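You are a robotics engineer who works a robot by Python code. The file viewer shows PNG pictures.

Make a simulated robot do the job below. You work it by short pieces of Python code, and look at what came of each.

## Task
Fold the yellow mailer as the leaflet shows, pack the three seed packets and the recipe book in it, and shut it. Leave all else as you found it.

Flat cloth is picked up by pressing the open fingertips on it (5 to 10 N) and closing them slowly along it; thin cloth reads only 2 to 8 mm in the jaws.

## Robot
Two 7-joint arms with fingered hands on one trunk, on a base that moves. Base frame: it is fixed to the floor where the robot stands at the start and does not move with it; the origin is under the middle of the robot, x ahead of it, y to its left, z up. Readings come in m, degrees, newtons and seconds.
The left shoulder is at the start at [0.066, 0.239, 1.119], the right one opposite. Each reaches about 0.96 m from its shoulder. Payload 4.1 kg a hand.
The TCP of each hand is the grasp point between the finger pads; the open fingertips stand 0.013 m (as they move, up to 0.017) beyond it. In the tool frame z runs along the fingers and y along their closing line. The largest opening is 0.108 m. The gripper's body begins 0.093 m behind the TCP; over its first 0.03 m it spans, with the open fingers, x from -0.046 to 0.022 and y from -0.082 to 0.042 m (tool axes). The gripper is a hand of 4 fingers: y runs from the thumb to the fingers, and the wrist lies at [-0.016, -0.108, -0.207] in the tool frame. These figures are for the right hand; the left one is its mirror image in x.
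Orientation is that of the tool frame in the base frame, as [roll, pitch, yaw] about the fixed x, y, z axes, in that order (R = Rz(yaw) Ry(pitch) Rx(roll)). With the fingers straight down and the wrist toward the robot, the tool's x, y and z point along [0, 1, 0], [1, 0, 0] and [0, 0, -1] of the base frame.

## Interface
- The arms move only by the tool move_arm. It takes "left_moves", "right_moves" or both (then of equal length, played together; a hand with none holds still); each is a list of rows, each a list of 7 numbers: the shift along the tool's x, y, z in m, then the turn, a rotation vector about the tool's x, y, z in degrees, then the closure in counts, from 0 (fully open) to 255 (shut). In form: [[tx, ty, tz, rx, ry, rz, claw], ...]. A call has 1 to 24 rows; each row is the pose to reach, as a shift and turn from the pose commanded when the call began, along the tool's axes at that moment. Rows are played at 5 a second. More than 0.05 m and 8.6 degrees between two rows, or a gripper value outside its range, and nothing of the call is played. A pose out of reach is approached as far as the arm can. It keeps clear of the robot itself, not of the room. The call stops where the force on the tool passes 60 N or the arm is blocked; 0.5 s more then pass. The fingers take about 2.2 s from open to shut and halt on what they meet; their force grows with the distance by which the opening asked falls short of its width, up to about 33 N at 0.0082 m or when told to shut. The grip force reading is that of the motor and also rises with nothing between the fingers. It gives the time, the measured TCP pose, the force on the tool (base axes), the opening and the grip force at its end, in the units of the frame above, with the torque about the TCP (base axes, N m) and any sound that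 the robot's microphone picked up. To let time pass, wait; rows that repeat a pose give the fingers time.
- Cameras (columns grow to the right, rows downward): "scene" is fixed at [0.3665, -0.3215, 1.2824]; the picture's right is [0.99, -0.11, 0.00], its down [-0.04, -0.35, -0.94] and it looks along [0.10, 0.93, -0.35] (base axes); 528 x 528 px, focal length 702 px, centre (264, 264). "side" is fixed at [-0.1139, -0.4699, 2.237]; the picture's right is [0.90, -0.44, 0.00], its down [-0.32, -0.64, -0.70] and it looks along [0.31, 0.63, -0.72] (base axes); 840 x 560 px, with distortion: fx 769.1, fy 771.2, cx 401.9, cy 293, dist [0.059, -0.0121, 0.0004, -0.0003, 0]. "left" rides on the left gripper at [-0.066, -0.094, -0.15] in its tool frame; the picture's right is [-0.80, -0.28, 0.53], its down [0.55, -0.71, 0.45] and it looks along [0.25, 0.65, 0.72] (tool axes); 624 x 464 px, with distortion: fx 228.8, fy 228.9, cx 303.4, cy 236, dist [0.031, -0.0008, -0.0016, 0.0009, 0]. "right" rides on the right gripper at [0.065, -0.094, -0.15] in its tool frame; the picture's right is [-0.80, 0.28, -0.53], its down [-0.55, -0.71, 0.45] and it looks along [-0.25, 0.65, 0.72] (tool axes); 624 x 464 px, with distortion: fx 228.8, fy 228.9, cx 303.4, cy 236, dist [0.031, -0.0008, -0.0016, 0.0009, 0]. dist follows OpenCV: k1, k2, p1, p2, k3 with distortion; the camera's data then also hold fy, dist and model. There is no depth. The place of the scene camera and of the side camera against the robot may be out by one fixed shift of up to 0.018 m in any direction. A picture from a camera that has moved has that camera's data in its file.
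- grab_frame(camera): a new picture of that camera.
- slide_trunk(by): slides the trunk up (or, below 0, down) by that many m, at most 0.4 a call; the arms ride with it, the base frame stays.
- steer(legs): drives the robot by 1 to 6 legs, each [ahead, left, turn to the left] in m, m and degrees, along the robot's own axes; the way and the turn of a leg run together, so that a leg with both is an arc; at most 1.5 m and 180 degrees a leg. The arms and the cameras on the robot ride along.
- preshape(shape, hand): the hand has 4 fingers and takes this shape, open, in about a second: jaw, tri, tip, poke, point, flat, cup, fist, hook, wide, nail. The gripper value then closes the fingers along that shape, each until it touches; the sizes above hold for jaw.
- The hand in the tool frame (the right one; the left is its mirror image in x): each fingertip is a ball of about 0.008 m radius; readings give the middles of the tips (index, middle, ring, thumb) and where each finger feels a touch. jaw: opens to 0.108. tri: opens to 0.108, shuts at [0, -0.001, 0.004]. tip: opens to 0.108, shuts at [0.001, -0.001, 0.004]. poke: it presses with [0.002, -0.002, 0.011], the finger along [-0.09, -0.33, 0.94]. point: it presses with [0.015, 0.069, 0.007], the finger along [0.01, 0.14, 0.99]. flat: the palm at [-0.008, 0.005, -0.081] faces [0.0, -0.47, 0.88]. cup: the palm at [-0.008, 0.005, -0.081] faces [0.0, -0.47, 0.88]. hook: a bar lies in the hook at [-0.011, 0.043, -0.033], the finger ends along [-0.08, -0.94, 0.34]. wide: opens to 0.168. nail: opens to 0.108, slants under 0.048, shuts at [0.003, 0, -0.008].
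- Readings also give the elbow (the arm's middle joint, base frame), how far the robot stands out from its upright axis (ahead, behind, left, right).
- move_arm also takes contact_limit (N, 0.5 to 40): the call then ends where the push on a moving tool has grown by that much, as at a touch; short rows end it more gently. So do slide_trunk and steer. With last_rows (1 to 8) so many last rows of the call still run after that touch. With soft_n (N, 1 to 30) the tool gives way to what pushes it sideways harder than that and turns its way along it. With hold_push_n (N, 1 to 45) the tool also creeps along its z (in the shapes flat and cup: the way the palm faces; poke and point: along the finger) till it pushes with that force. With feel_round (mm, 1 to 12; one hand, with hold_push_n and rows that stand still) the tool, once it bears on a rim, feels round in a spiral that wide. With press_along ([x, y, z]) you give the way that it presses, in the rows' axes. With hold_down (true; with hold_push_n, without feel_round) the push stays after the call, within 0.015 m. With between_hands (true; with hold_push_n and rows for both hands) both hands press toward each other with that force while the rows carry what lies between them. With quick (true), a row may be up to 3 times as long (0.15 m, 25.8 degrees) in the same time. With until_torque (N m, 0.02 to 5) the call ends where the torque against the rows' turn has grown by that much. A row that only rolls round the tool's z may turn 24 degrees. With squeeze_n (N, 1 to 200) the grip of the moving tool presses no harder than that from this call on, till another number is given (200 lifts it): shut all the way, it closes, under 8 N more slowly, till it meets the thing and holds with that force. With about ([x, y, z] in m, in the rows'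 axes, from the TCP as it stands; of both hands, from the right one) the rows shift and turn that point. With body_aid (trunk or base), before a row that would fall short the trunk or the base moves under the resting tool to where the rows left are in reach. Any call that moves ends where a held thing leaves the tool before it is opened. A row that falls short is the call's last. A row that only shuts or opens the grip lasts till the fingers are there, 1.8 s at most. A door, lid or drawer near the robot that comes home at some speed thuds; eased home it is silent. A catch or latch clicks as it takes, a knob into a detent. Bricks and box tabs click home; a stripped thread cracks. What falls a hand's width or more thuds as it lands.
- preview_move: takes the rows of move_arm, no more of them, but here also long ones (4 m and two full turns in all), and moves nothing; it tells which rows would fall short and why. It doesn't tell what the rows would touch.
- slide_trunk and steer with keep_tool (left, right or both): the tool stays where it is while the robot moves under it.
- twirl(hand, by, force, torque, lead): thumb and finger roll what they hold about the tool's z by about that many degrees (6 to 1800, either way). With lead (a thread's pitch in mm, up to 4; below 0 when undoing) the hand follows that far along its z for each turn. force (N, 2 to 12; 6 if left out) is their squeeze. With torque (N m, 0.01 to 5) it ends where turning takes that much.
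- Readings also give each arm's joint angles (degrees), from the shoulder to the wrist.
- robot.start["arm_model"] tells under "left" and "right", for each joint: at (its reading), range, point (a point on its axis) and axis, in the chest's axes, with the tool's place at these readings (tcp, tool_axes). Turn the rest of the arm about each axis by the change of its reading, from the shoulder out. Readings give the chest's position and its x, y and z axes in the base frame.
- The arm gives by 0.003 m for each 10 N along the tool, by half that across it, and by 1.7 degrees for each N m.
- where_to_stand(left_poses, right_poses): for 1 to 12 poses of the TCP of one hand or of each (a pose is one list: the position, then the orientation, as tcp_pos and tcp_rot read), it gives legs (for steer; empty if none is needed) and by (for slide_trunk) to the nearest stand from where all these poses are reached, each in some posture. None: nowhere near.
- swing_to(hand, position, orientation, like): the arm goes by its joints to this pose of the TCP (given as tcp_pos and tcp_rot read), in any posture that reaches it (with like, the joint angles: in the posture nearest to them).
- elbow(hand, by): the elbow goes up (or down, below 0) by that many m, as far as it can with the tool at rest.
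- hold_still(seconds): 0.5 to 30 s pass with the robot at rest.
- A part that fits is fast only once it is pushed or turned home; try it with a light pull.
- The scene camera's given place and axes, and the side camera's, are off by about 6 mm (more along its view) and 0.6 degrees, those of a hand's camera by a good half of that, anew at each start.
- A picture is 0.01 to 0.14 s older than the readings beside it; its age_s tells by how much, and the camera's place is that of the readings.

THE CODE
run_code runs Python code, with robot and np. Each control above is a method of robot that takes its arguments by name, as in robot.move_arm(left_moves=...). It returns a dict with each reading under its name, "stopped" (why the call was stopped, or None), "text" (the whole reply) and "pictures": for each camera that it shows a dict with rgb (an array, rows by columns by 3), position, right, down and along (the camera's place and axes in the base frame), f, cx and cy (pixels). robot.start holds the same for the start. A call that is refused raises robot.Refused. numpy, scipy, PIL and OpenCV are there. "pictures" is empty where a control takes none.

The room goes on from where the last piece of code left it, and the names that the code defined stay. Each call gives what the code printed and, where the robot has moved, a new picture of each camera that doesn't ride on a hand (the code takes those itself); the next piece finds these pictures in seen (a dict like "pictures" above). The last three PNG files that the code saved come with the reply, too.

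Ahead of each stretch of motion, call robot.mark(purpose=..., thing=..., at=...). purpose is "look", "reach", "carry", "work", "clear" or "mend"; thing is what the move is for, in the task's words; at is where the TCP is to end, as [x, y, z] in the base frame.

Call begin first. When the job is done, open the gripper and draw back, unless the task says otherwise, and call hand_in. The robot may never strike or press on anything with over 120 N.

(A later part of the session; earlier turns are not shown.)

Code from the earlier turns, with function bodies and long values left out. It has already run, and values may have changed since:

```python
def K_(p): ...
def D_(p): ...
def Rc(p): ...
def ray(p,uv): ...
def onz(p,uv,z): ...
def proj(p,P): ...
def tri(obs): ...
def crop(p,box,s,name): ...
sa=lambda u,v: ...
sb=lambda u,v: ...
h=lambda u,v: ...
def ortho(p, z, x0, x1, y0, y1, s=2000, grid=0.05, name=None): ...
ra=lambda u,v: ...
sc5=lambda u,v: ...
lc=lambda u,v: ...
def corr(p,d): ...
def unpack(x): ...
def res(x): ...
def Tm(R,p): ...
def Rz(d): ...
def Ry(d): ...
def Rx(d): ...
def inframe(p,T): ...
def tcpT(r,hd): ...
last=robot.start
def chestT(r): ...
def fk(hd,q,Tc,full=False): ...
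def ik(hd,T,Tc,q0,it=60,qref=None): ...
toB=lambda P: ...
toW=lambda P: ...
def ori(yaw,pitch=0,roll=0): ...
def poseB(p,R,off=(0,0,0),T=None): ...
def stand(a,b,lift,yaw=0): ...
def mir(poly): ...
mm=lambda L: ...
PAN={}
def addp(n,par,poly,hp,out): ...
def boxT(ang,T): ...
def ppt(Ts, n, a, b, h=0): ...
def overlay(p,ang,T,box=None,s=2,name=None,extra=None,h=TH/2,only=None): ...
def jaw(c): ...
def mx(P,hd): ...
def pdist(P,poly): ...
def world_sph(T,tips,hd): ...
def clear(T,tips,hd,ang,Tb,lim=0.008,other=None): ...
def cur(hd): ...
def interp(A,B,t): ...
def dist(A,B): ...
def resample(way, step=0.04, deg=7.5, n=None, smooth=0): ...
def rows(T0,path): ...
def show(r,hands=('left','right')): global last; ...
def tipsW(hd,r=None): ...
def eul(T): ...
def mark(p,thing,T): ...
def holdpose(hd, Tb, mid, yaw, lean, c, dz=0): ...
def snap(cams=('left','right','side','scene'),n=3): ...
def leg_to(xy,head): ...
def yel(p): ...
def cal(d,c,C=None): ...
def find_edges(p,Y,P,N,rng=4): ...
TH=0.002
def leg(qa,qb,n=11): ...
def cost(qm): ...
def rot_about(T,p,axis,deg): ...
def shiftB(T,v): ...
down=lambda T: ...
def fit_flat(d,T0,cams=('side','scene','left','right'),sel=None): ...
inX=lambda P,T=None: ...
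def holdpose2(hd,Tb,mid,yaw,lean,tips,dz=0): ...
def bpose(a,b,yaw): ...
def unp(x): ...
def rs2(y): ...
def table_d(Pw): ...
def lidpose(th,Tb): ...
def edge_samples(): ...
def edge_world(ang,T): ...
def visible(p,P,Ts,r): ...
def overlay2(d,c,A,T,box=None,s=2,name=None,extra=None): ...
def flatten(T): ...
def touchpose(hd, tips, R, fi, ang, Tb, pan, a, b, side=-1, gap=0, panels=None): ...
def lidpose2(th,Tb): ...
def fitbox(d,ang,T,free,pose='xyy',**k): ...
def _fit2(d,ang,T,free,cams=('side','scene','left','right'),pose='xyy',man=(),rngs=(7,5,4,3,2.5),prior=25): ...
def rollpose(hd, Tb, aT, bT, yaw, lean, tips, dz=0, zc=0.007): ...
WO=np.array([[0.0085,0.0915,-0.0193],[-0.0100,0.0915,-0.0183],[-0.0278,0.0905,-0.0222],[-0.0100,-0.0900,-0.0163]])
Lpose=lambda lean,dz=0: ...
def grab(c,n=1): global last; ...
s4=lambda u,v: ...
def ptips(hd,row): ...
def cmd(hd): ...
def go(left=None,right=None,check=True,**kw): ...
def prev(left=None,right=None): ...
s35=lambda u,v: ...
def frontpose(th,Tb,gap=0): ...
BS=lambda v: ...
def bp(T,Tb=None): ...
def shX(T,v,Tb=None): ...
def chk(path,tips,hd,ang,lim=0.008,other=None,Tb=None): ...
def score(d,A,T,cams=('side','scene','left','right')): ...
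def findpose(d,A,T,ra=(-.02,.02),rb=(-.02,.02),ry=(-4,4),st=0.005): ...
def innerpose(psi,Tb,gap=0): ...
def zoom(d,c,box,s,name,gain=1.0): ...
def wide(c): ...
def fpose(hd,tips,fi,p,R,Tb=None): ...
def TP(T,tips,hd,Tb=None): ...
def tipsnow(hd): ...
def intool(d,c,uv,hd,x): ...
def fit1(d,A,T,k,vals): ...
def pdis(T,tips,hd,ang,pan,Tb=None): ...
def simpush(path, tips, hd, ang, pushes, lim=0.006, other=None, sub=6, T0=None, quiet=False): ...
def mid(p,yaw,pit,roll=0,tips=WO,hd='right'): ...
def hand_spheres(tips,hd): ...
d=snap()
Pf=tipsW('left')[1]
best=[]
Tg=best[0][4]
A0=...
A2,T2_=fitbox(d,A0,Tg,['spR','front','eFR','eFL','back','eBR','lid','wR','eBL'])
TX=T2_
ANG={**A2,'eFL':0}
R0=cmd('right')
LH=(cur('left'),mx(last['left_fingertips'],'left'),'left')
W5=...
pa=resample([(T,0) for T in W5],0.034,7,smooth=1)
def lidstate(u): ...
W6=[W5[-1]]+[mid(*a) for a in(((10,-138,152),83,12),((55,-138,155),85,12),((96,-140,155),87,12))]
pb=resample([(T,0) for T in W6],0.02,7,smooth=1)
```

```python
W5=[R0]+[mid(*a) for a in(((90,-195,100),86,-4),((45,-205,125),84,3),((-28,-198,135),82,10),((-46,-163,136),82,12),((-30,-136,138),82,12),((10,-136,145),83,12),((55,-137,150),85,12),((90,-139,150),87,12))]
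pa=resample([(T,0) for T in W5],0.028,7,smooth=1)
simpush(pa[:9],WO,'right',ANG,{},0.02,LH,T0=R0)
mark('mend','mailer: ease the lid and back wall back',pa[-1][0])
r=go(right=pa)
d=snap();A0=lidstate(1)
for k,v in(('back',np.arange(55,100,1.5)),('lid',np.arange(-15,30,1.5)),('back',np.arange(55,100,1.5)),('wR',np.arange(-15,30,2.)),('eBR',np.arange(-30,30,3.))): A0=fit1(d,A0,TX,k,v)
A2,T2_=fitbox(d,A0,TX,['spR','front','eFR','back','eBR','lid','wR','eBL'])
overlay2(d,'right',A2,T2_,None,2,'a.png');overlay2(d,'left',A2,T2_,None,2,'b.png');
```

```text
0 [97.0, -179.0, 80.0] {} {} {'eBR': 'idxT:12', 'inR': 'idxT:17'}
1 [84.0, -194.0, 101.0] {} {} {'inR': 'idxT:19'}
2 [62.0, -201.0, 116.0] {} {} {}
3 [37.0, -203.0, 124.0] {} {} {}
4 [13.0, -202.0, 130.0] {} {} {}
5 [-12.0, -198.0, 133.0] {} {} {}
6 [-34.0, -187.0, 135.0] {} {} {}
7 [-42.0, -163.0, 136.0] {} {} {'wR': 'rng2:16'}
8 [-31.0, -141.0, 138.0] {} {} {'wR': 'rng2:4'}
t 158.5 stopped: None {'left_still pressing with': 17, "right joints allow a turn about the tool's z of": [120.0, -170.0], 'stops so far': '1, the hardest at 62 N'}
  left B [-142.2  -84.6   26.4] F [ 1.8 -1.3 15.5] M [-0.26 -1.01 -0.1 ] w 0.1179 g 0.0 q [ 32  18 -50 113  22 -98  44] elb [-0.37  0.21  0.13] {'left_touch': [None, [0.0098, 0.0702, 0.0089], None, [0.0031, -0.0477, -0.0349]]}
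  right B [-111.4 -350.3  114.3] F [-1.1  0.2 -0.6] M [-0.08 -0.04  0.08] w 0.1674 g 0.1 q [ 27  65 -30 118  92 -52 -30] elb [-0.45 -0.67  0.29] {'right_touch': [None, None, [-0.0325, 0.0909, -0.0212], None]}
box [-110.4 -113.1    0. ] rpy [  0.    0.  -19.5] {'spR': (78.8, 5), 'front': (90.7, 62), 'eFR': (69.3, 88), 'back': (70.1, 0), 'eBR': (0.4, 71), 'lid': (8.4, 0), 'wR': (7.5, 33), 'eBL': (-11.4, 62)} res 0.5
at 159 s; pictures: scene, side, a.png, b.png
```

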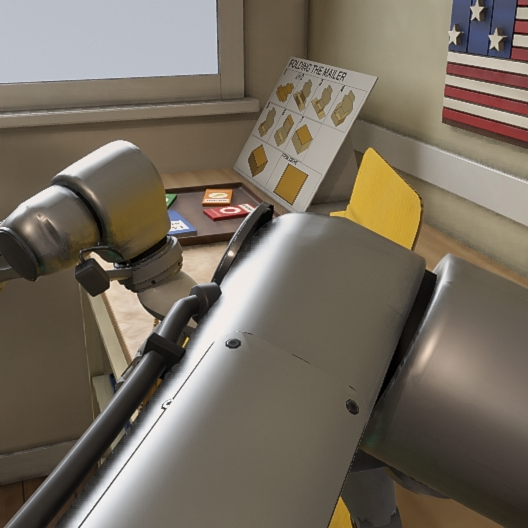

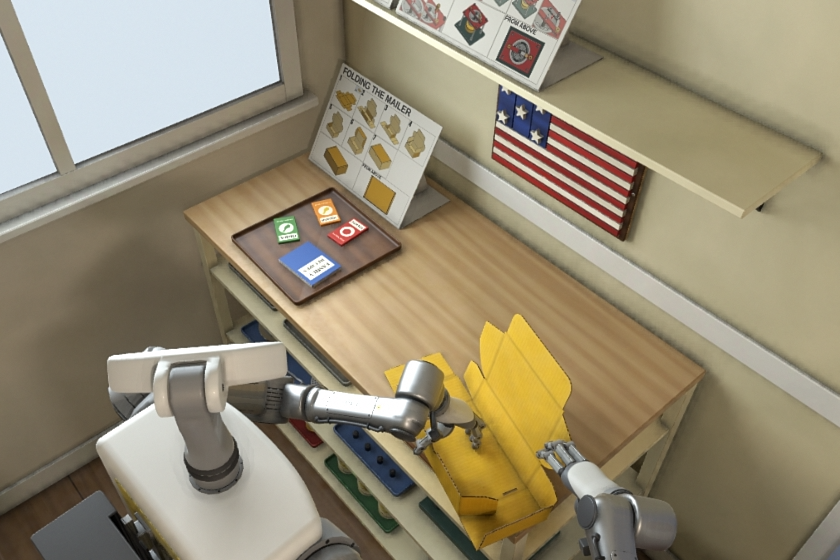

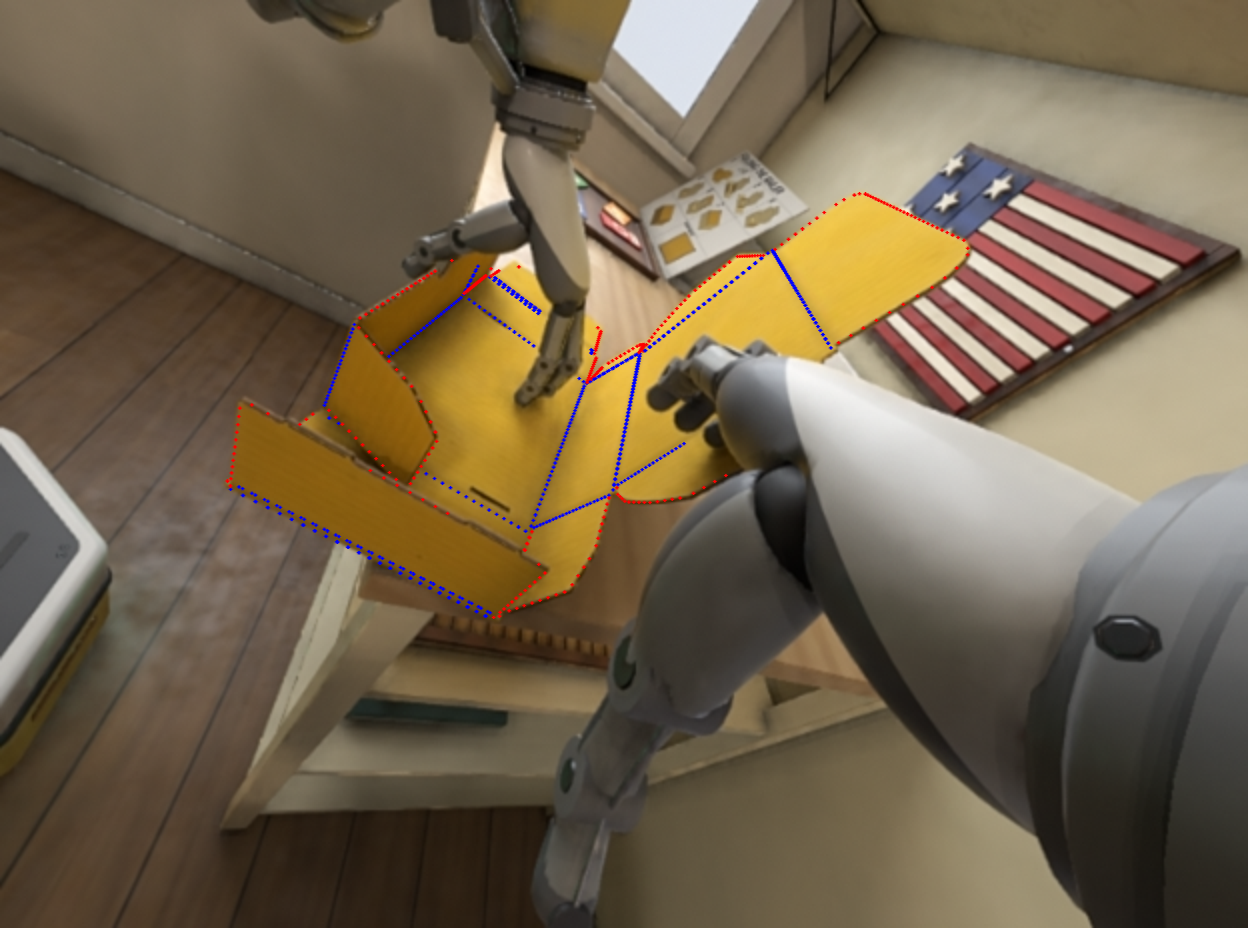

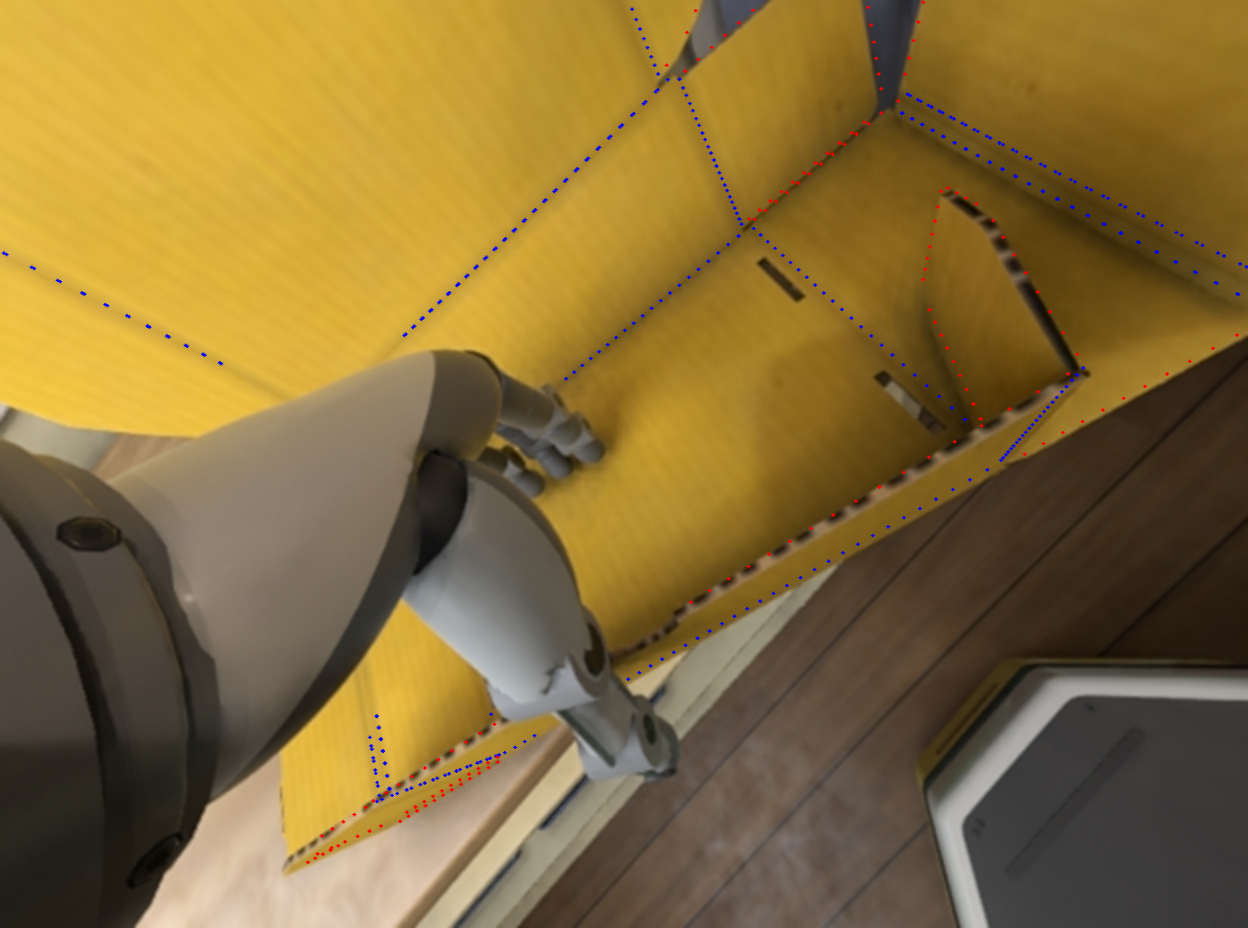

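```python
TX=T2_;ANG={**A2,'eFL':0};R0=cmd('right');LH=(cur('left'),mx(last['left_fingertips'],'left'),'left')
def idx(p,yaw,pit,roll=0,tips=WO,hd='right'): return fpose(hd,tips,0,np.array(p)/1000,ori(yaw,pit,roll))
print(TP(R0,WO,'right'))
W7=[R0]+[idx(*a) for a in(((55,-170,146),88,10,2),((62,-205,130),89,6,6),((105,-210,92),90,0,12),((128,-198,50),90,-5,16),((118,-174,22),90,-8,18),((98,-170,20),90,-8,18))]
pa=resample([(T,0) for T in W7],0.028,7,smooth=1)
for bk in (72,84): simpush(pa,WO,'right',{**ANG,'back':bk},{},0.012,LH,T0=R0)
W8=[W7[-1]]+[idx(*a) for a in(((80,-170,20),90,-8,18),((64,-167,20),88,-9,15),((50,-161,21),84,-10,9),((38,-152,22),79,-10,4),((25,-139,24),74,-10,0),((13,-122,26),70,-10,0),((5,-100,28),68,-11,0),((6,-78,30),68,-14,0))]
pb=resample([(T,0) for T in W8],0.012,6,smooth=1)
A_=simpush(pb,WO,'right',{**ANG,'back':88},{'eBR':('eBR',1)},0.012,LH,T0=W8[0]);print(len(pa),len(pb));prev(right=pa+pb[:24-len(pa)])
```

```text
[[71.0, -137.0, 151.0], [90.0, -138.0, 150.0], [107.0, -140.0, 153.0], [84.0, -315.0, 110.0]]
0 [78.0, -161.0, 146.0] {} {} {'wR': 'rngT:0'}
1 [77.0, -185.0, 137.0] {} {} {'wR': 'rngT:9'}
2 [88.0, -204.0, 120.0] {} {} {}
3 [110.0, -208.0, 100.0] {} {} {}
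4 [129.0, -207.0, 75.0] {} {} {}
5 [141.0, -197.0, 47.0] {} {} {}
6 [138.0, -181.0, 22.0] {} {} {}
7 [115.0, -171.0, 13.0] {} {} {'eBR': 'idx2:2', 'table': 'midT:8'}
0 [78.0, -161.0, 146.0] {} {} {'wR': 'midT:-5'}
1 [77.0, -185.0, 137.0] {} {} {'wR': 'midT:6'}
2 [88.0, -204.0, 120.0] {} {} {}
3 [110.0, -208.0, 100.0] {} {} {}
4 [129.0, -207.0, 75.0] {} {} {}
5 [141.0, -197.0, 47.0] {} {} {}
6 [138.0, -181.0, 22.0] {} {} {}
7 [115.0, -171.0, 13.0] {} {} {'eBR': 'idxT:11', 'table': 'midT:8'}
0 [104.0, -171.0, 13.0] {'eBR': 0} {} {'eBR': 'idxT:1', 'table': 'rngT:7'}
1 [93.0, -170.0, 14.0] {'eBR': 11} {'eBR': ('idxT', [97, 169])} {'outR': 'midT:12', 'inR': 'idx1:6', 'table': 'rngT:7'}
2 [83.0, -168.0, 14.0] {'eBR': 22} {'eBR': ('idxT', [97, 168])} {'outR': 'midT:7', 'inR': 'idx1:-5', 'table': 'rngT:8'}
3 [74.0, -166.0, 16.0] {'eBR': 33} {'eBR': ('idxT', [97, 167])} {'outR': 'midT:8', 'inR': 'idx1:-5', 'table': 'midT:10'}
4 [67.0, -162.0, 17.0] {'eBR': 42} {'eBR': ('idxT', [97, 167])} {'outR': 'midT:9', 'inR': 'mid1:-1', 'table': 'midT:11'}
5 [60.0, -158.0, 19.0] {'eBR': 51} {'eBR': ('idxT', [98, 167])} {'outR': 'midT:11', 'inR': 'mid1:2'}
6 [53.0, -153.0, 20.0] {'eBR': 60} {'eBR': ('idxT', [98, 168])} {'inR': 'rng1:2'}
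7 [47.0, -148.0, 22.0] {'eBR': 69} {'eBR': ('idxT', [99, 170])} {'inR': 'rng1:7'}
8 [41.0, -142.0, 23.0] {'eBR': 77} {'eBR': ('idxT', [100, 172])} {'inR': 'palm:11'}
9 [35.0, -135.0, 24.0] {'eBR': 85} {'eBR': ('idxT', [101, 175])} {'eFR': 'idx2:12'}
10 [30.0, -127.0, 25.0] {'eBR': 93} {'eBR': ('idxT', [101, 179])} {'eFR': 'idx2:11'}
11 [26.0, -117.0, 26.0] {'eBR': 104} {'eBR': ('mid2', [123, 164])} {}
12 [23.0, -107.0, 27.0] {'eBR': 114} {'eBR': ('mid2', [124, 168])} {'inR': 'th1:10'}
13 [23.0, -96.0, 28.0] {'eBR': 126} {'eBR': ('rng2', [129, 153])} {'inR': 'th1:9'}
14 [23.0, -85.0, 29.0] {'eBR': 138} {'eBR': ('rng2', [130, 159])} {'inR': 'th2:7'}
8 15
every row is in reach
at 159 s; pictures: scene, side
```

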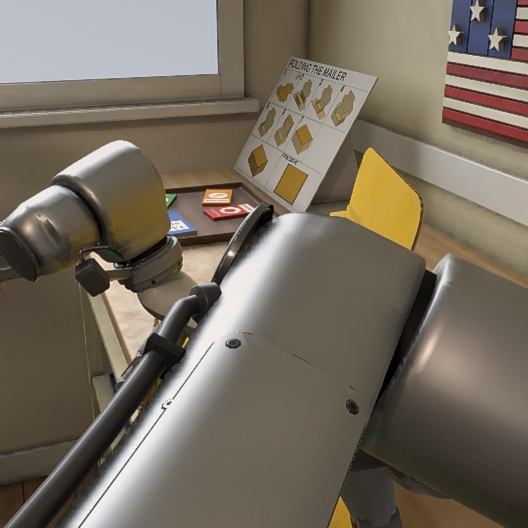

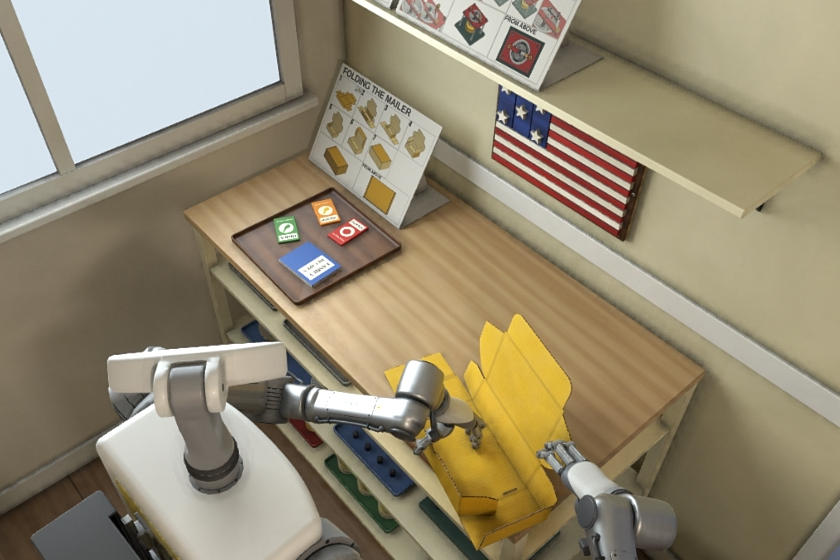

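```python
W7=[R0]+[idx(*a) for a in(((48,-168,146),88,8,2),((56,-208,130),89,2,6),((103,-212,92),90,-6,12),((130,-196,54),90,-14,16),((122,-168,27),90,-21,18),((100,-163,25),90,-22,18))]
pa=resample([(T,0) for T in W7],0.028,7,smooth=1)
for bk in (72,84): simpush(pa,WO,'right',{**ANG,'back':bk},{},0.012,LH,T0=R0)
W8=[W7[-1]]+[idx(*a) for a in(((82,-163,25),90,-22,18),((66,-161,25),88,-21,15),((52,-157,25),84,-19,10),((39,-151,25),79,-16,5),((26,-139,26),74,-13,0),((14,-122,27),70,-11,0),((5,-100,28),68,-12,0),((6,-78,30),68,-15,0))]
pb=resample([(T,0) for T in W8],0.012,6,smooth=1)
A_=simpush(pb,WO,'right',{**ANG,'back':88},{'eBR':('eBR',1)},0.022,LH,T0=W8[0]);print(len(pa),len(pb));prev(right=pa+pb[:24-len(pa)])
```

```text
0 [74.0, -158.0, 146.0] {} {} {'wR': 'rngT:5'}
1 [69.0, -183.0, 138.0] {} {} {'wR': 'rngT:11'}
2 [80.0, -204.0, 123.0] {} {} {}
3 [103.0, -211.0, 103.0] {} {} {}
4 [126.0, -209.0, 79.0] {} {} {}
5 [143.0, -197.0, 51.0] {} {} {}
6 [141.0, -176.0, 27.0] {} {} {}
7 [117.0, -165.0, 19.0] {} {} {'eBR': 'idx2:2'}
0 [74.0, -158.0, 146.0] {} {} {'wR': 'midT:-9'}
1 [69.0, -183.0, 138.0] {} {} {'wR': 'midT:3'}
2 [80.0, -204.0, 123.0] {} {} {}
3 [103.0, -211.0, 103.0] {} {} {}
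4 [126.0, -209.0, 79.0] {} {} {}
5 [143.0, -197.0, 51.0] {} {} {}
6 [141.0, -176.0, 27.0] {} {} {}
7 [117.0, -165.0, 19.0] {} {} {}
0 [106.0, -165.0, 19.0] {'eBR': 0} {} {'eBR': 'idxT:2', 'outR': 'idxT:19', 'table': 'rngT:12'}
1 [95.0, -165.0, 19.0] {'eBR': 11} {'eBR': ('idxT', [102, 162])} {'outR': 'idxT:17', 'inR': 'idx1:20', 'table': 'rngT:12'}
2 [85.0, -164.0, 20.0] {'eBR': 23} {'eBR': ('idxT', [102, 161])} {'outR': 'midT:13', 'inR': 'idx1:14', 'wR': 'idx1:21', 'table': 'rngT:13'}
3 [76.0, -162.0, 20.0] {'eBR': 34} {'eBR': ('idxT', [102, 162])} {'outR': 'midT:12', 'inR': 'idx1:14', 'wR': 'mid1:18', 'table': 'midT:14'}
4 [68.0, -159.0, 21.0] {'eBR': 44} {'eBR': ('idx2', [119, 161])} {'outR': 'midT:13', 'inR': 'mid1:13', 'wR': 'mid1:13', 'table': 'midT:15'}
5 [61.0, -157.0, 22.0] {'eBR': 53} {'eBR': ('idx2', [119, 164])} {'outR': 'midT:14', 'inR': 'rng1:13', 'wR': 'mid1:11', 'table': 'midT:16'}
6 [54.0, -153.0, 23.0] {'eBR': 62} {'eBR': ('idx2', [119, 167])} {'outR': 'midT:15', 'inR': 'rng1:10', 'wR': 'mid1:12', 'table': 'midT:17'}
7 [48.0, -147.0, 24.0] {'eBR': 70} {'eBR': ('idx2', [120, 170])} {'outR': 'midT:16', 'inR': 'rng1:14', 'wR': 'rng1:10', 'table': 'midT:18'}
8 [41.0, -141.0, 25.0] {'eBR': 78} {'eBR': ('idx2', [120, 173])} {'eFR': 'idx2:18', 'outR': 'midT:17', 'inR': 'palm:16', 'wR': 'rng1:9', 'table': 'midT:19'}
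9 [36.0, -134.0, 26.0] {'eBR': 86} {'eBR': ('idx2', [120, 176])} {'base': 'idxT:20', 'eFR': 'idx2:14', 'outR': 'midT:18', 'inR': 'palm:17', 'wR': 'rng1:11', 'table': 'midT:20'}
10 [31.0, -126.0, 26.0] {'eBR': 94} {'eBR': ('mid2', [123, 160])} {'base': 'idxT:19', 'eFR': 'idx2:13', 'outR': 'midT:18', 'inR': 'th0:20', 'wR': 'rng1:15', 'table': 'midT:20'}
11 [26.0, -117.0, 27.0] {'eBR': 105} {'eBR': ('mid2', [124, 163])} {'base': 'midT:19', 'eFR': 'idx1:17', 'outR': 'midT:19', 'inR': 'th0:15', 'wR': 'rng1:20', 'table': 'midT:21'}
12 [23.0, -107.0, 27.0] {'eBR': 114} {'eBR': ('mid2', [124, 168])} {'base': 'midT:19', 'eFR': 'idx1:20', 'outR': 'midT:21', 'inR': 'th1:12', 'table': 'midT:21'}
13 [23.0, -96.0, 28.0] {'eBR': 126} {'eBR': ('rng2', [129, 153])} {'base': 'midT:20', 'inR': 'th1:10'}
14 [23.0, -85.0, 29.0] {'eBR': 139} {'eBR': ('rng2', [130, 159])} {'base': 'midT:21', 'inR': 'th2:9'}
8 15
every row is in reach
at 159 s; pictures: scene, side
```

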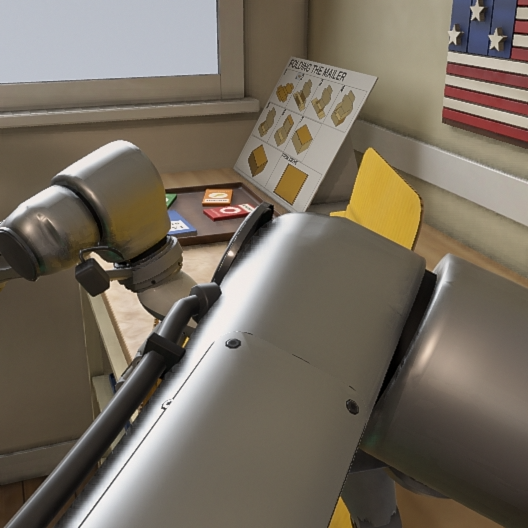

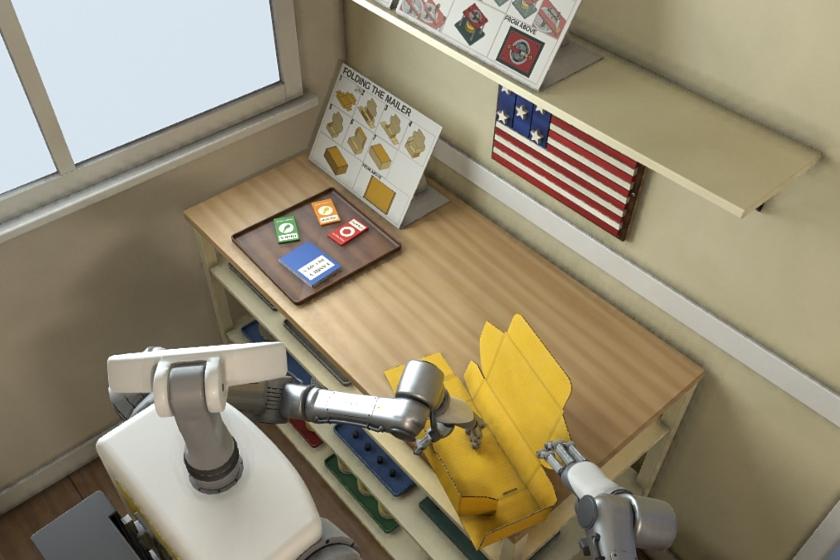

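```python
mark('mend','mailer: right back ear',pa[-1][0])
r=go(right=pa)
d=snap();A0=dict(ANG)
for k,v in(('back',np.arange(60,100,1.5)),('lid',np.arange(-15,30,1.5)),('back',np.arange(60,100,1.5)),('wR',np.arange(-15,30,2.)),('eBR',np.arange(-30,30,3.))): A0=fit1(d,A0,TX,k,v)
A2,T2_=fitbox(d,A0,TX,['spR','front','eFR','back','eBR','lid','wR','eBL'])
overlay2(d,'right',A2,T2_,None,2,'a.png');overlay2(d,'left',A2,T2_,None,2,'b.png');print(inX(tipsW('right'),T2_)*1000)
```

```text
t 160.6 stopped: None {'left_still pressing with': 17, "right joints allow a turn about the tool's z of": [210.0, -90.0], 'stops so far': '1, the hardest at 62 N'}
  left B [-141.8  -84.8   26.3] F [ 5.4 -2.5 15.5] M [-0.3  -1.09 -0.11] w 0.1168 g 0.0 q [ 32  18 -50 113  22 -98  44] elb [-0.37  0.21  0.12] {'left_touch': [None, [0.0098, 0.0684, 0.0106], None, [0.0023, -0.048, -0.0351]]}
  right B [-100.6 -389.4   39.5] F [-0.9 -0.3 -0.4] M [0.02 0.   0.03] w 0.1674 g 0.1 q [ 46  54 -49  94  89 -83 -20] elb [-0.34 -0.6   0.29] {}
box [-110.5 -113.     0. ] rpy [  0.    0.  -19.5] {'spR': (78.7, 5), 'front': (90.0, 58), 'eFR': (69.3, 89), 'back': (71.1, 0), 'eBR': (-0.3, 80), 'lid': (18.1, 0), 'wR': (11.6, 60), 'eBL': (-11.3, 44)} res 0.42
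[[ 100.20616433 -164.59701135   25.34833825]
 [ 117.87605098 -167.54644455   19.24457303]
 [ 134.58112358 -167.19832554   17.25727271]
 [ 116.03435707 -336.45713316   84.36474992]]
at 161 s; pictures: scene, side, a.png, b.png
```

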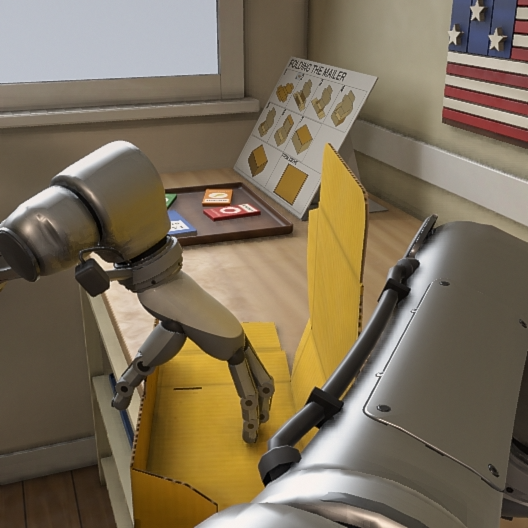

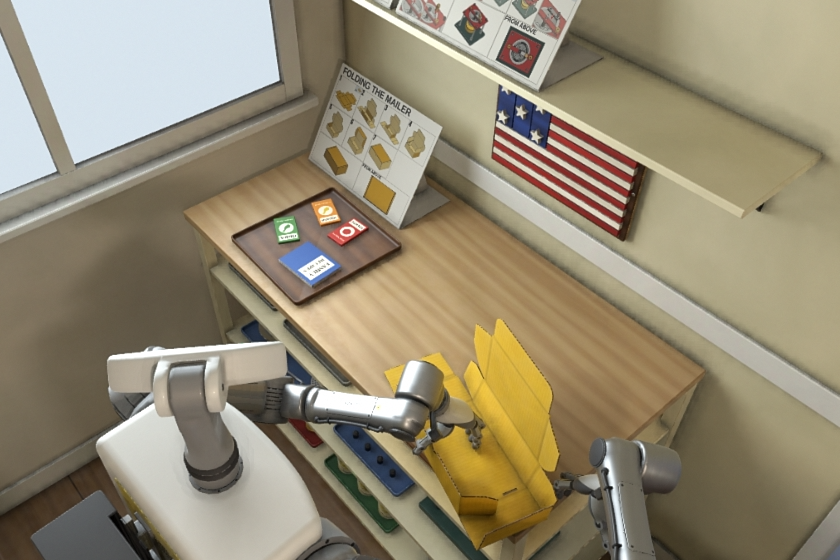

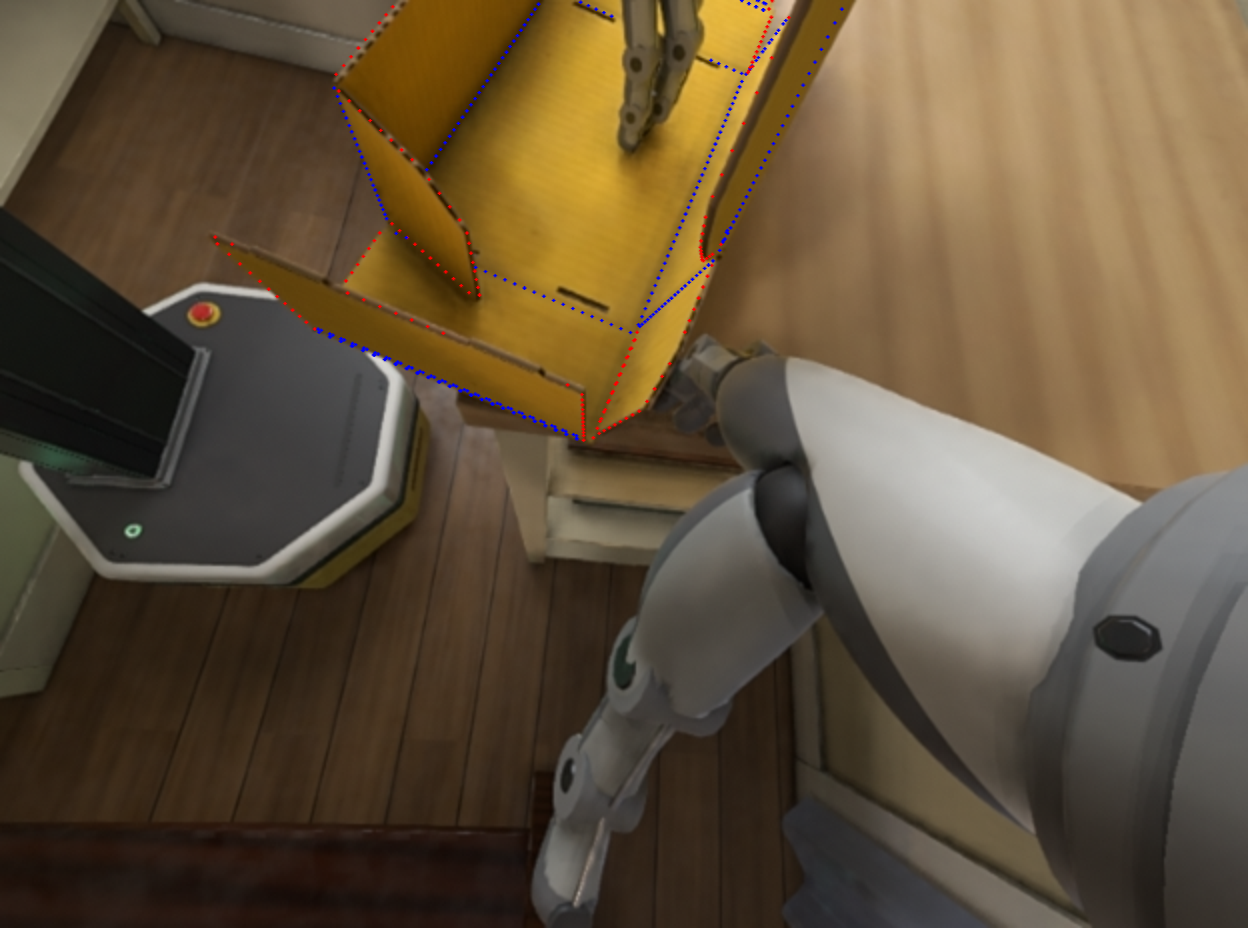

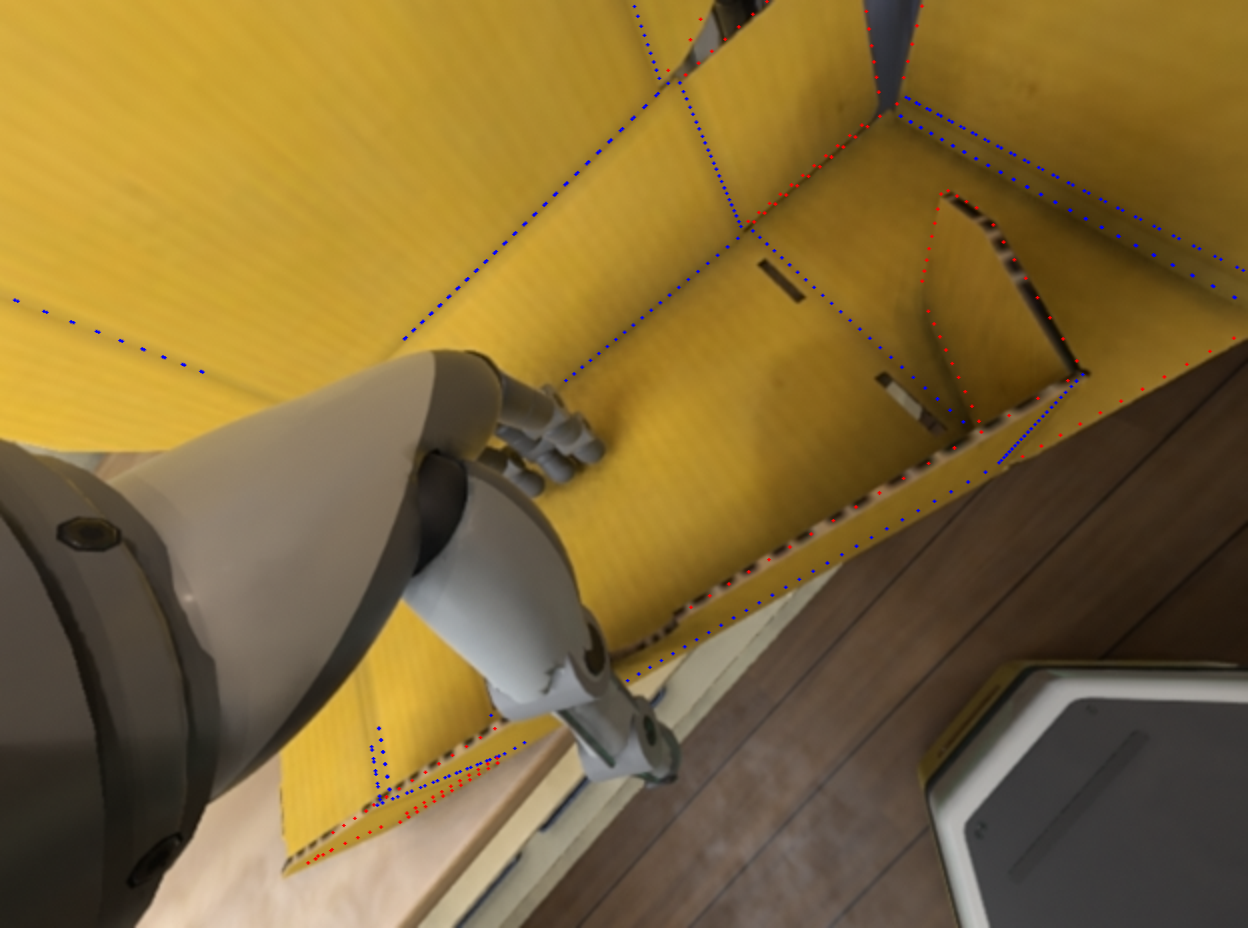

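```python
ANG={**A2,'eFL':0}
pb2=[(shX(T,[0,0,-0.002]),0) for T,c in pb[:6]]
mark('work','mailer: fold the right back ear in',pb2[-1][0])
r=go(right=pb2,contact_limit=4)
d=snap();A0={**ANG,'back':85,'eBR':50}
for k,v in(('back',np.arange(65,110,1.5)),('lid',np.arange(0,30,1.5)),('eBR',np.arange(-10,80,3.))): A0=fit1(d,A0,TX,k,v)
A2,T2_=fitbox(d,A0,TX,['spR','front','eFR','back','eBR','lid','wR','eBL'])
overlay2(d,'right',A2,T2_,None,2,'a.png');overlay2(d,'left',A2,T2_,None,2,'b.png');print(inX(tipsW('right'),T2_)*1000)
```

```text
t 164.4 stopped: stopped in row 6 (right hand): the force on the tool changed by as much as was asked; the commanded pose now lies on the row's line, as far along as the tool got {'left_still pressing with': 17, "right joints allow a turn about the tool's z of": [150.0, -180.0], 'stops so far': '1, the hardest at 62 N', 'stopped in row 6 (right hand)': "the force on the tool changed by as much as was asked; the commanded pose now lies on the row's line, as far along as the tool got"}
  left B [-142.4  -84.3   26.5] F [ 1.1  0.1 19.3] M [-0.3  -1.23 -0.07] w 0.1145 g 0.0 q [ 32  18 -50 113  21 -98  44] elb [-0.37  0.21  0.12] {'left_touch': [None, [0.0099, 0.0673, 0.0103], None, [0.0038, -0.0468, -0.0352]]}
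  right B [-159.6 -357.3   30.9] F [ 1.4 -1.4 -0.8] M [-0.07  0.04 -0.14] w 0.1675 g 0.0 q [ 35  60 -49 118  72 -70  -1] elb [-0.4  -0.64  0.28] {'right_touch': [[0.0141, 0.0982, -0.0228], None, None, None]}
box [-112.6 -111.9    0. ] rpy [  0.    0.  -19.9] {'spR': (78.5, 3), 'front': (92.5, 57), 'eFR': (68.4, 89), 'back': (91.9, 0), 'eBR': (48.1, 77), 'lid': (18.4, 0), 'wR': (10.7, 49), 'eBL': (-15.3, 17)} res 0.57
[[  45.95586741 -154.38754      22.72813657]
 [  66.94326958 -157.92373442   21.30888355]
 [  83.68235206 -159.08091845   22.57143764]
 [  38.22519928 -329.5272948    71.33228309]]
at 164 s; pictures: scene, side, a.png, b.png
```

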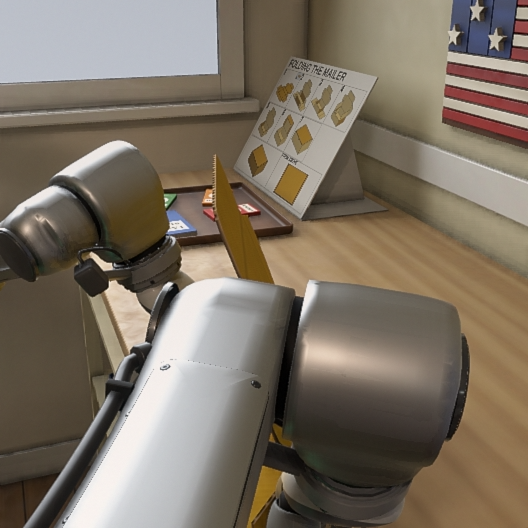

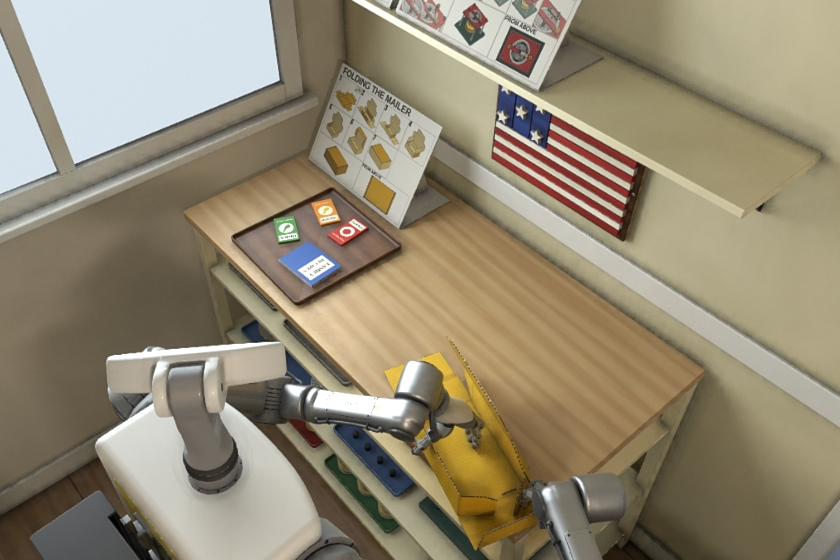

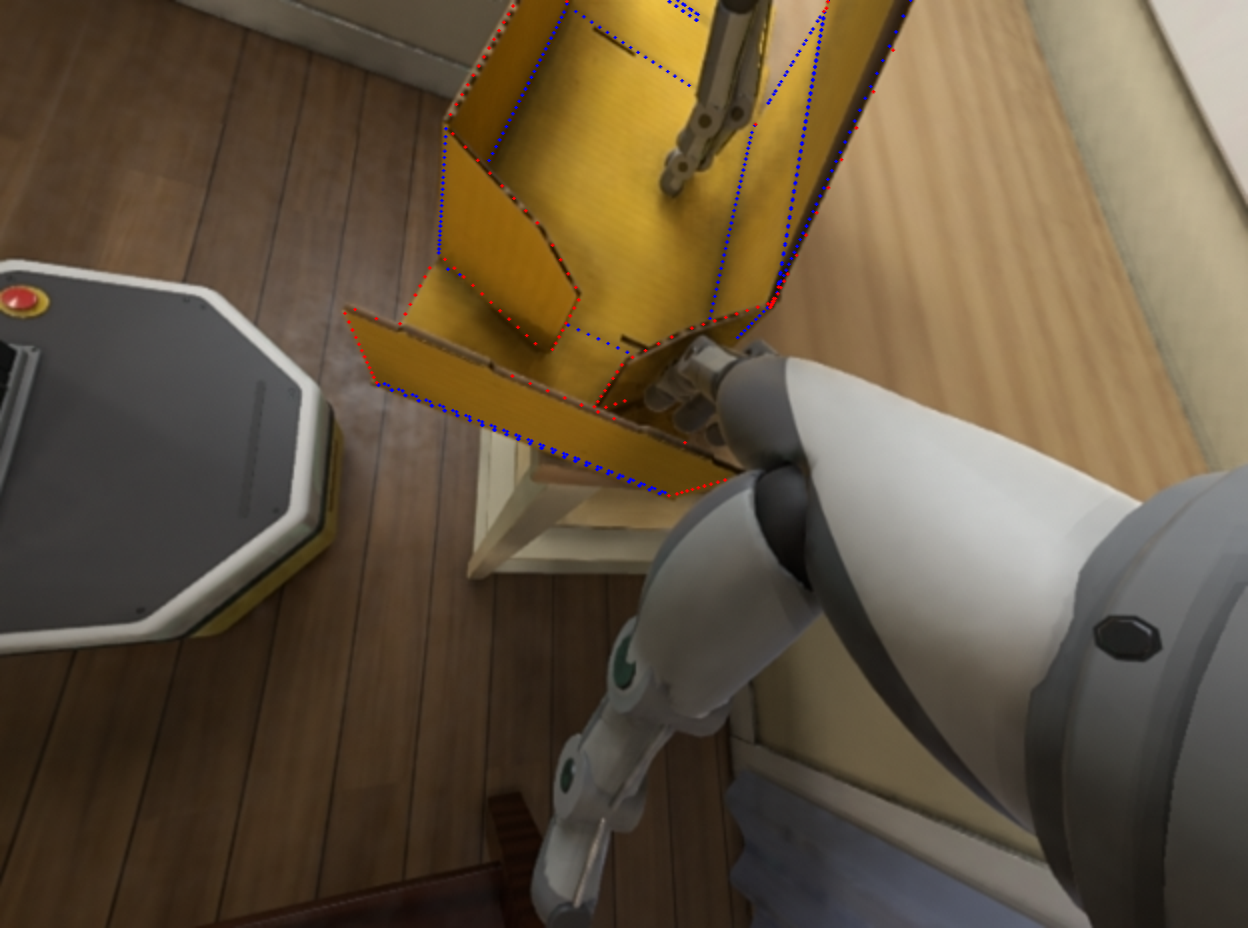

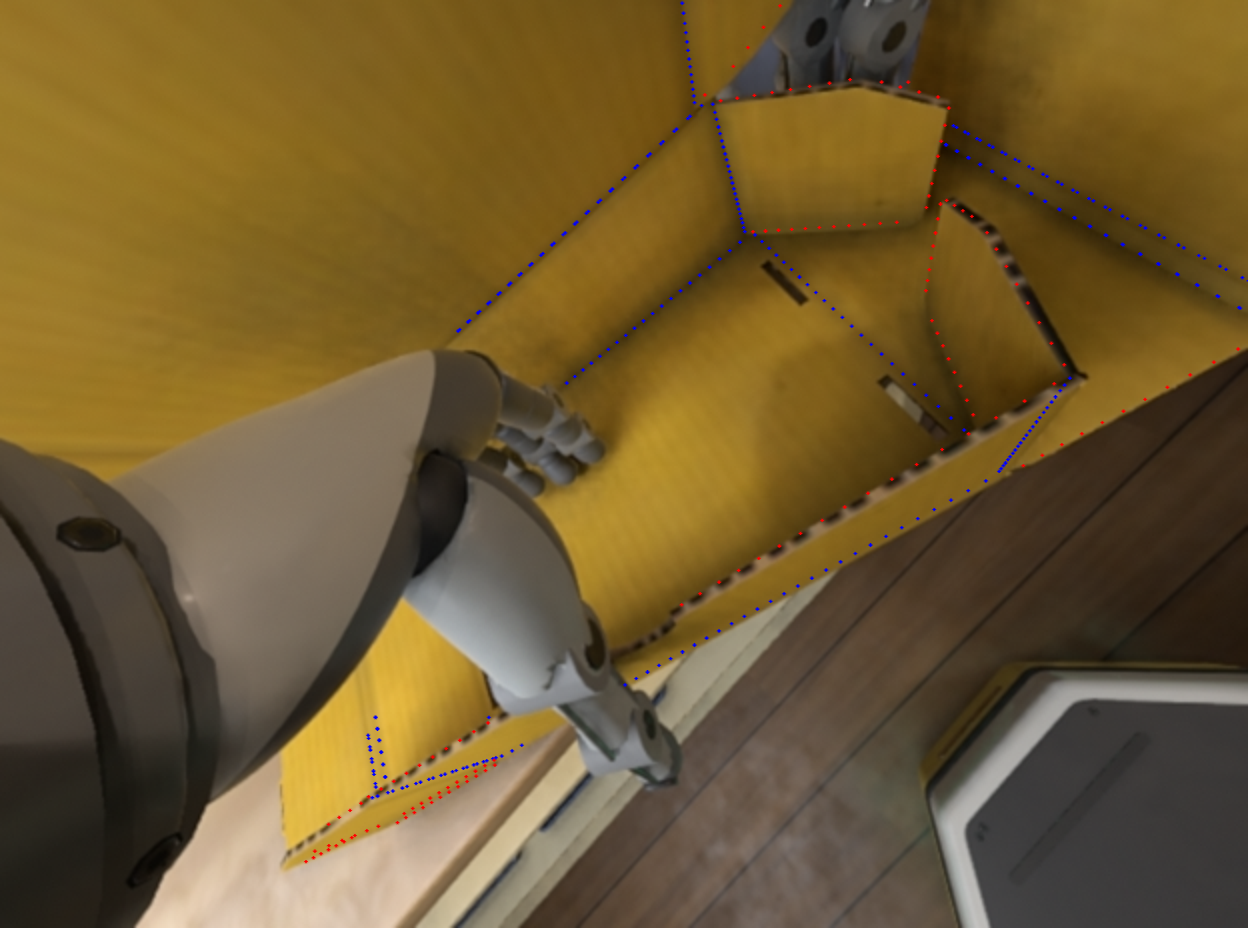

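```python
TX=T2_;ANG={**A2,'eFL':0};R0=cmd('right');LH=(cur('left'),mx(last['left_fingertips'],'left'),'left')
print(bp(R0),clear(cur('right'),WO,'right',ANG,TX,0.02,LH))
def follow(T0,tips,hd,ang,j,pan,vals,Rf,zf=None,slip=0):
    # hand follows panel pan without sliding while joint j runs through vals; Rf(v) gives the hand's orientation in the box frame
    T=T0.copy();A=dict(ang);out=[]
    for v in vals:
        N,P,r=world_sph(T,tips,hd);Ta=boxT(A,TX)[pan];Ti=np.linalg.inv(Ta);Q=P@Ti[:3,:3].T+Ti[:3,3];i=(pdist(Q,PAN[pan][1])-r).argmin();loc=(P[i]-T[:3,3])@T[:3,:3]
        A[j]=v;Tb_=boxT(A,TX)[pan];q=Q[i].copy();q[:2]+=slip*np.array(PAN[pan][3]);p=Tb_[:3,:3]@q+Tb_[:3,3];R=TX[:3,:3]@Rf(v);T=Tm(R,p-R@loc)
        if zf is not None: z=inX(mx(tips,hd)[0]@R.T+T[:3,3])[0,2];T=shX(T,[0,0,zf(v)-z])
        n=Tb_[:3,2]*np.sign(q[2]+TH/2)
        for _ in range(6): T=Tm(np.eye(3),-n*pdis(T,tips,hd,A,pan)[0])@T
        out.append((T,dict(A)))
    return out
f=lambda v,ys:np.interp(v,[48,70,90,115,140],ys)
o=follow(R0,WO,'right',{**ANG,'back':90},'eBR','eBR',np.arange(52,141,4.),lambda v:ori(f(v,[84,76,68,62,58]),f(v,[-19,-15,-12,-11,-13]),f(v,[10,3,-2,-5,-6])),lambda v:f(v,[.023,.023,.024,.025,.027]),slip=0.0004)
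for T,A in o[1::2]: print(A['eBR'],TP(T,WO,'right')[0],pdis(T,WO,'right',A,'eBR')[1:],clear(T,WO,'right',A,TX,0.014,LH))
```

```text
([39.0, -246.0, 31.0], 'yaw/pitch/roll', [81.0, -17.0, 7.0]) {'eBR': 'idxT:2', 'outR': 'midT:12', 'inR': 'mid1:12', 'wR': 'mid1:13', 'table': 'midT:14'}
56.0 [42.0, -149.0, 23.0] (np.str_('idx2'), array([ 0.11843313, -0.16112548, -0.011     ])) {'eBR': 'idx2:0', 'outR': 'midT:12', 'inR': 'palm:13', 'wR': 'mid1:9', 'table': 'midT:14'}
64.0 [37.0, -144.0, 23.0] (np.str_('idx2'), array([ 0.11850705, -0.16192548, -0.011     ])) {'eBR': 'idx2:0', 'outR': 'midT:13', 'inR': 'rng1:11', 'wR': 'mid1:7'}
72.0 [34.0, -139.0, 23.0] (np.str_('idx2'), array([ 0.11863622, -0.16272548, -0.011     ])) {'eBR': 'idx2:0', 'outR': 'midT:13', 'inR': 'palm:13', 'wR': 'mid1:7'}
80.0 [31.0, -133.0, 23.0] (np.str_('idx2'), array([ 0.11902922, -0.16352548, -0.011     ])) {'eBR': 'idx2:0', 'wR': 'rng1:4'}
88.0 [28.0, -126.0, 24.0] (np.str_('idx2'), array([ 0.11939337, -0.16432548, -0.011     ])) {'eBR': 'idx2:-0', 'wR': 'rng1:0'}
96.0 [27.0, -119.0, 24.0] (np.str_('mid2'), array([ 0.1227687 , -0.14513215, -0.011     ])) {'back': 'rng2:12', 'eBR': 'mid2:0', 'wR': 'rng1:-0'}
104.0 [26.0, -114.0, 25.0] (np.str_('mid2'), array([ 0.12340503, -0.14593215, -0.011     ])) {'back': 'rng2:11', 'eBR': 'mid2:-0', 'inR': 'th0:13', 'wR': 'rng1:1'}
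112.0 [26.0, -109.0, 25.0] (np.str_('mid2'), array([ 0.12403525, -0.14673215, -0.011     ])) {'back': 'rng2:10', 'eBR': 'mid2:0', 'inR': 'th0:9', 'wR': 'rng1:3'}
120.0 [26.0, -104.0, 25.0] (np.str_('mid2'), array([ 0.12469081, -0.14753215, -0.011     ])) {'back': 'rng2:9', 'lid': 'rng1:13', 'eBR': 'mid2:0', 'inR': 'th1:8', 'wR': 'rng1:4'}
128.0 [26.0, -99.0, 26.0] (np.str_('rng2'), array([ 0.13036813, -0.1299728 , -0.011     ])) {'back': 'rng2:8', 'lid': 'rng1:9', 'eBR': 'rng2:-0', 'inR': 'th1:7', 'wR': 'rng1:4'}
136.0 [27.0, -95.0, 27.0] (np.str_('rng2'), array([ 0.13115909, -0.1307728 , -0.011     ])) {'back': 'rng2:8', 'lid': 'rng1:8', 'eBR': 'rng2:0', 'inR': 'th1:7', 'wR': 'rng1:5'}
at 164 s; pictures: scene, side
```

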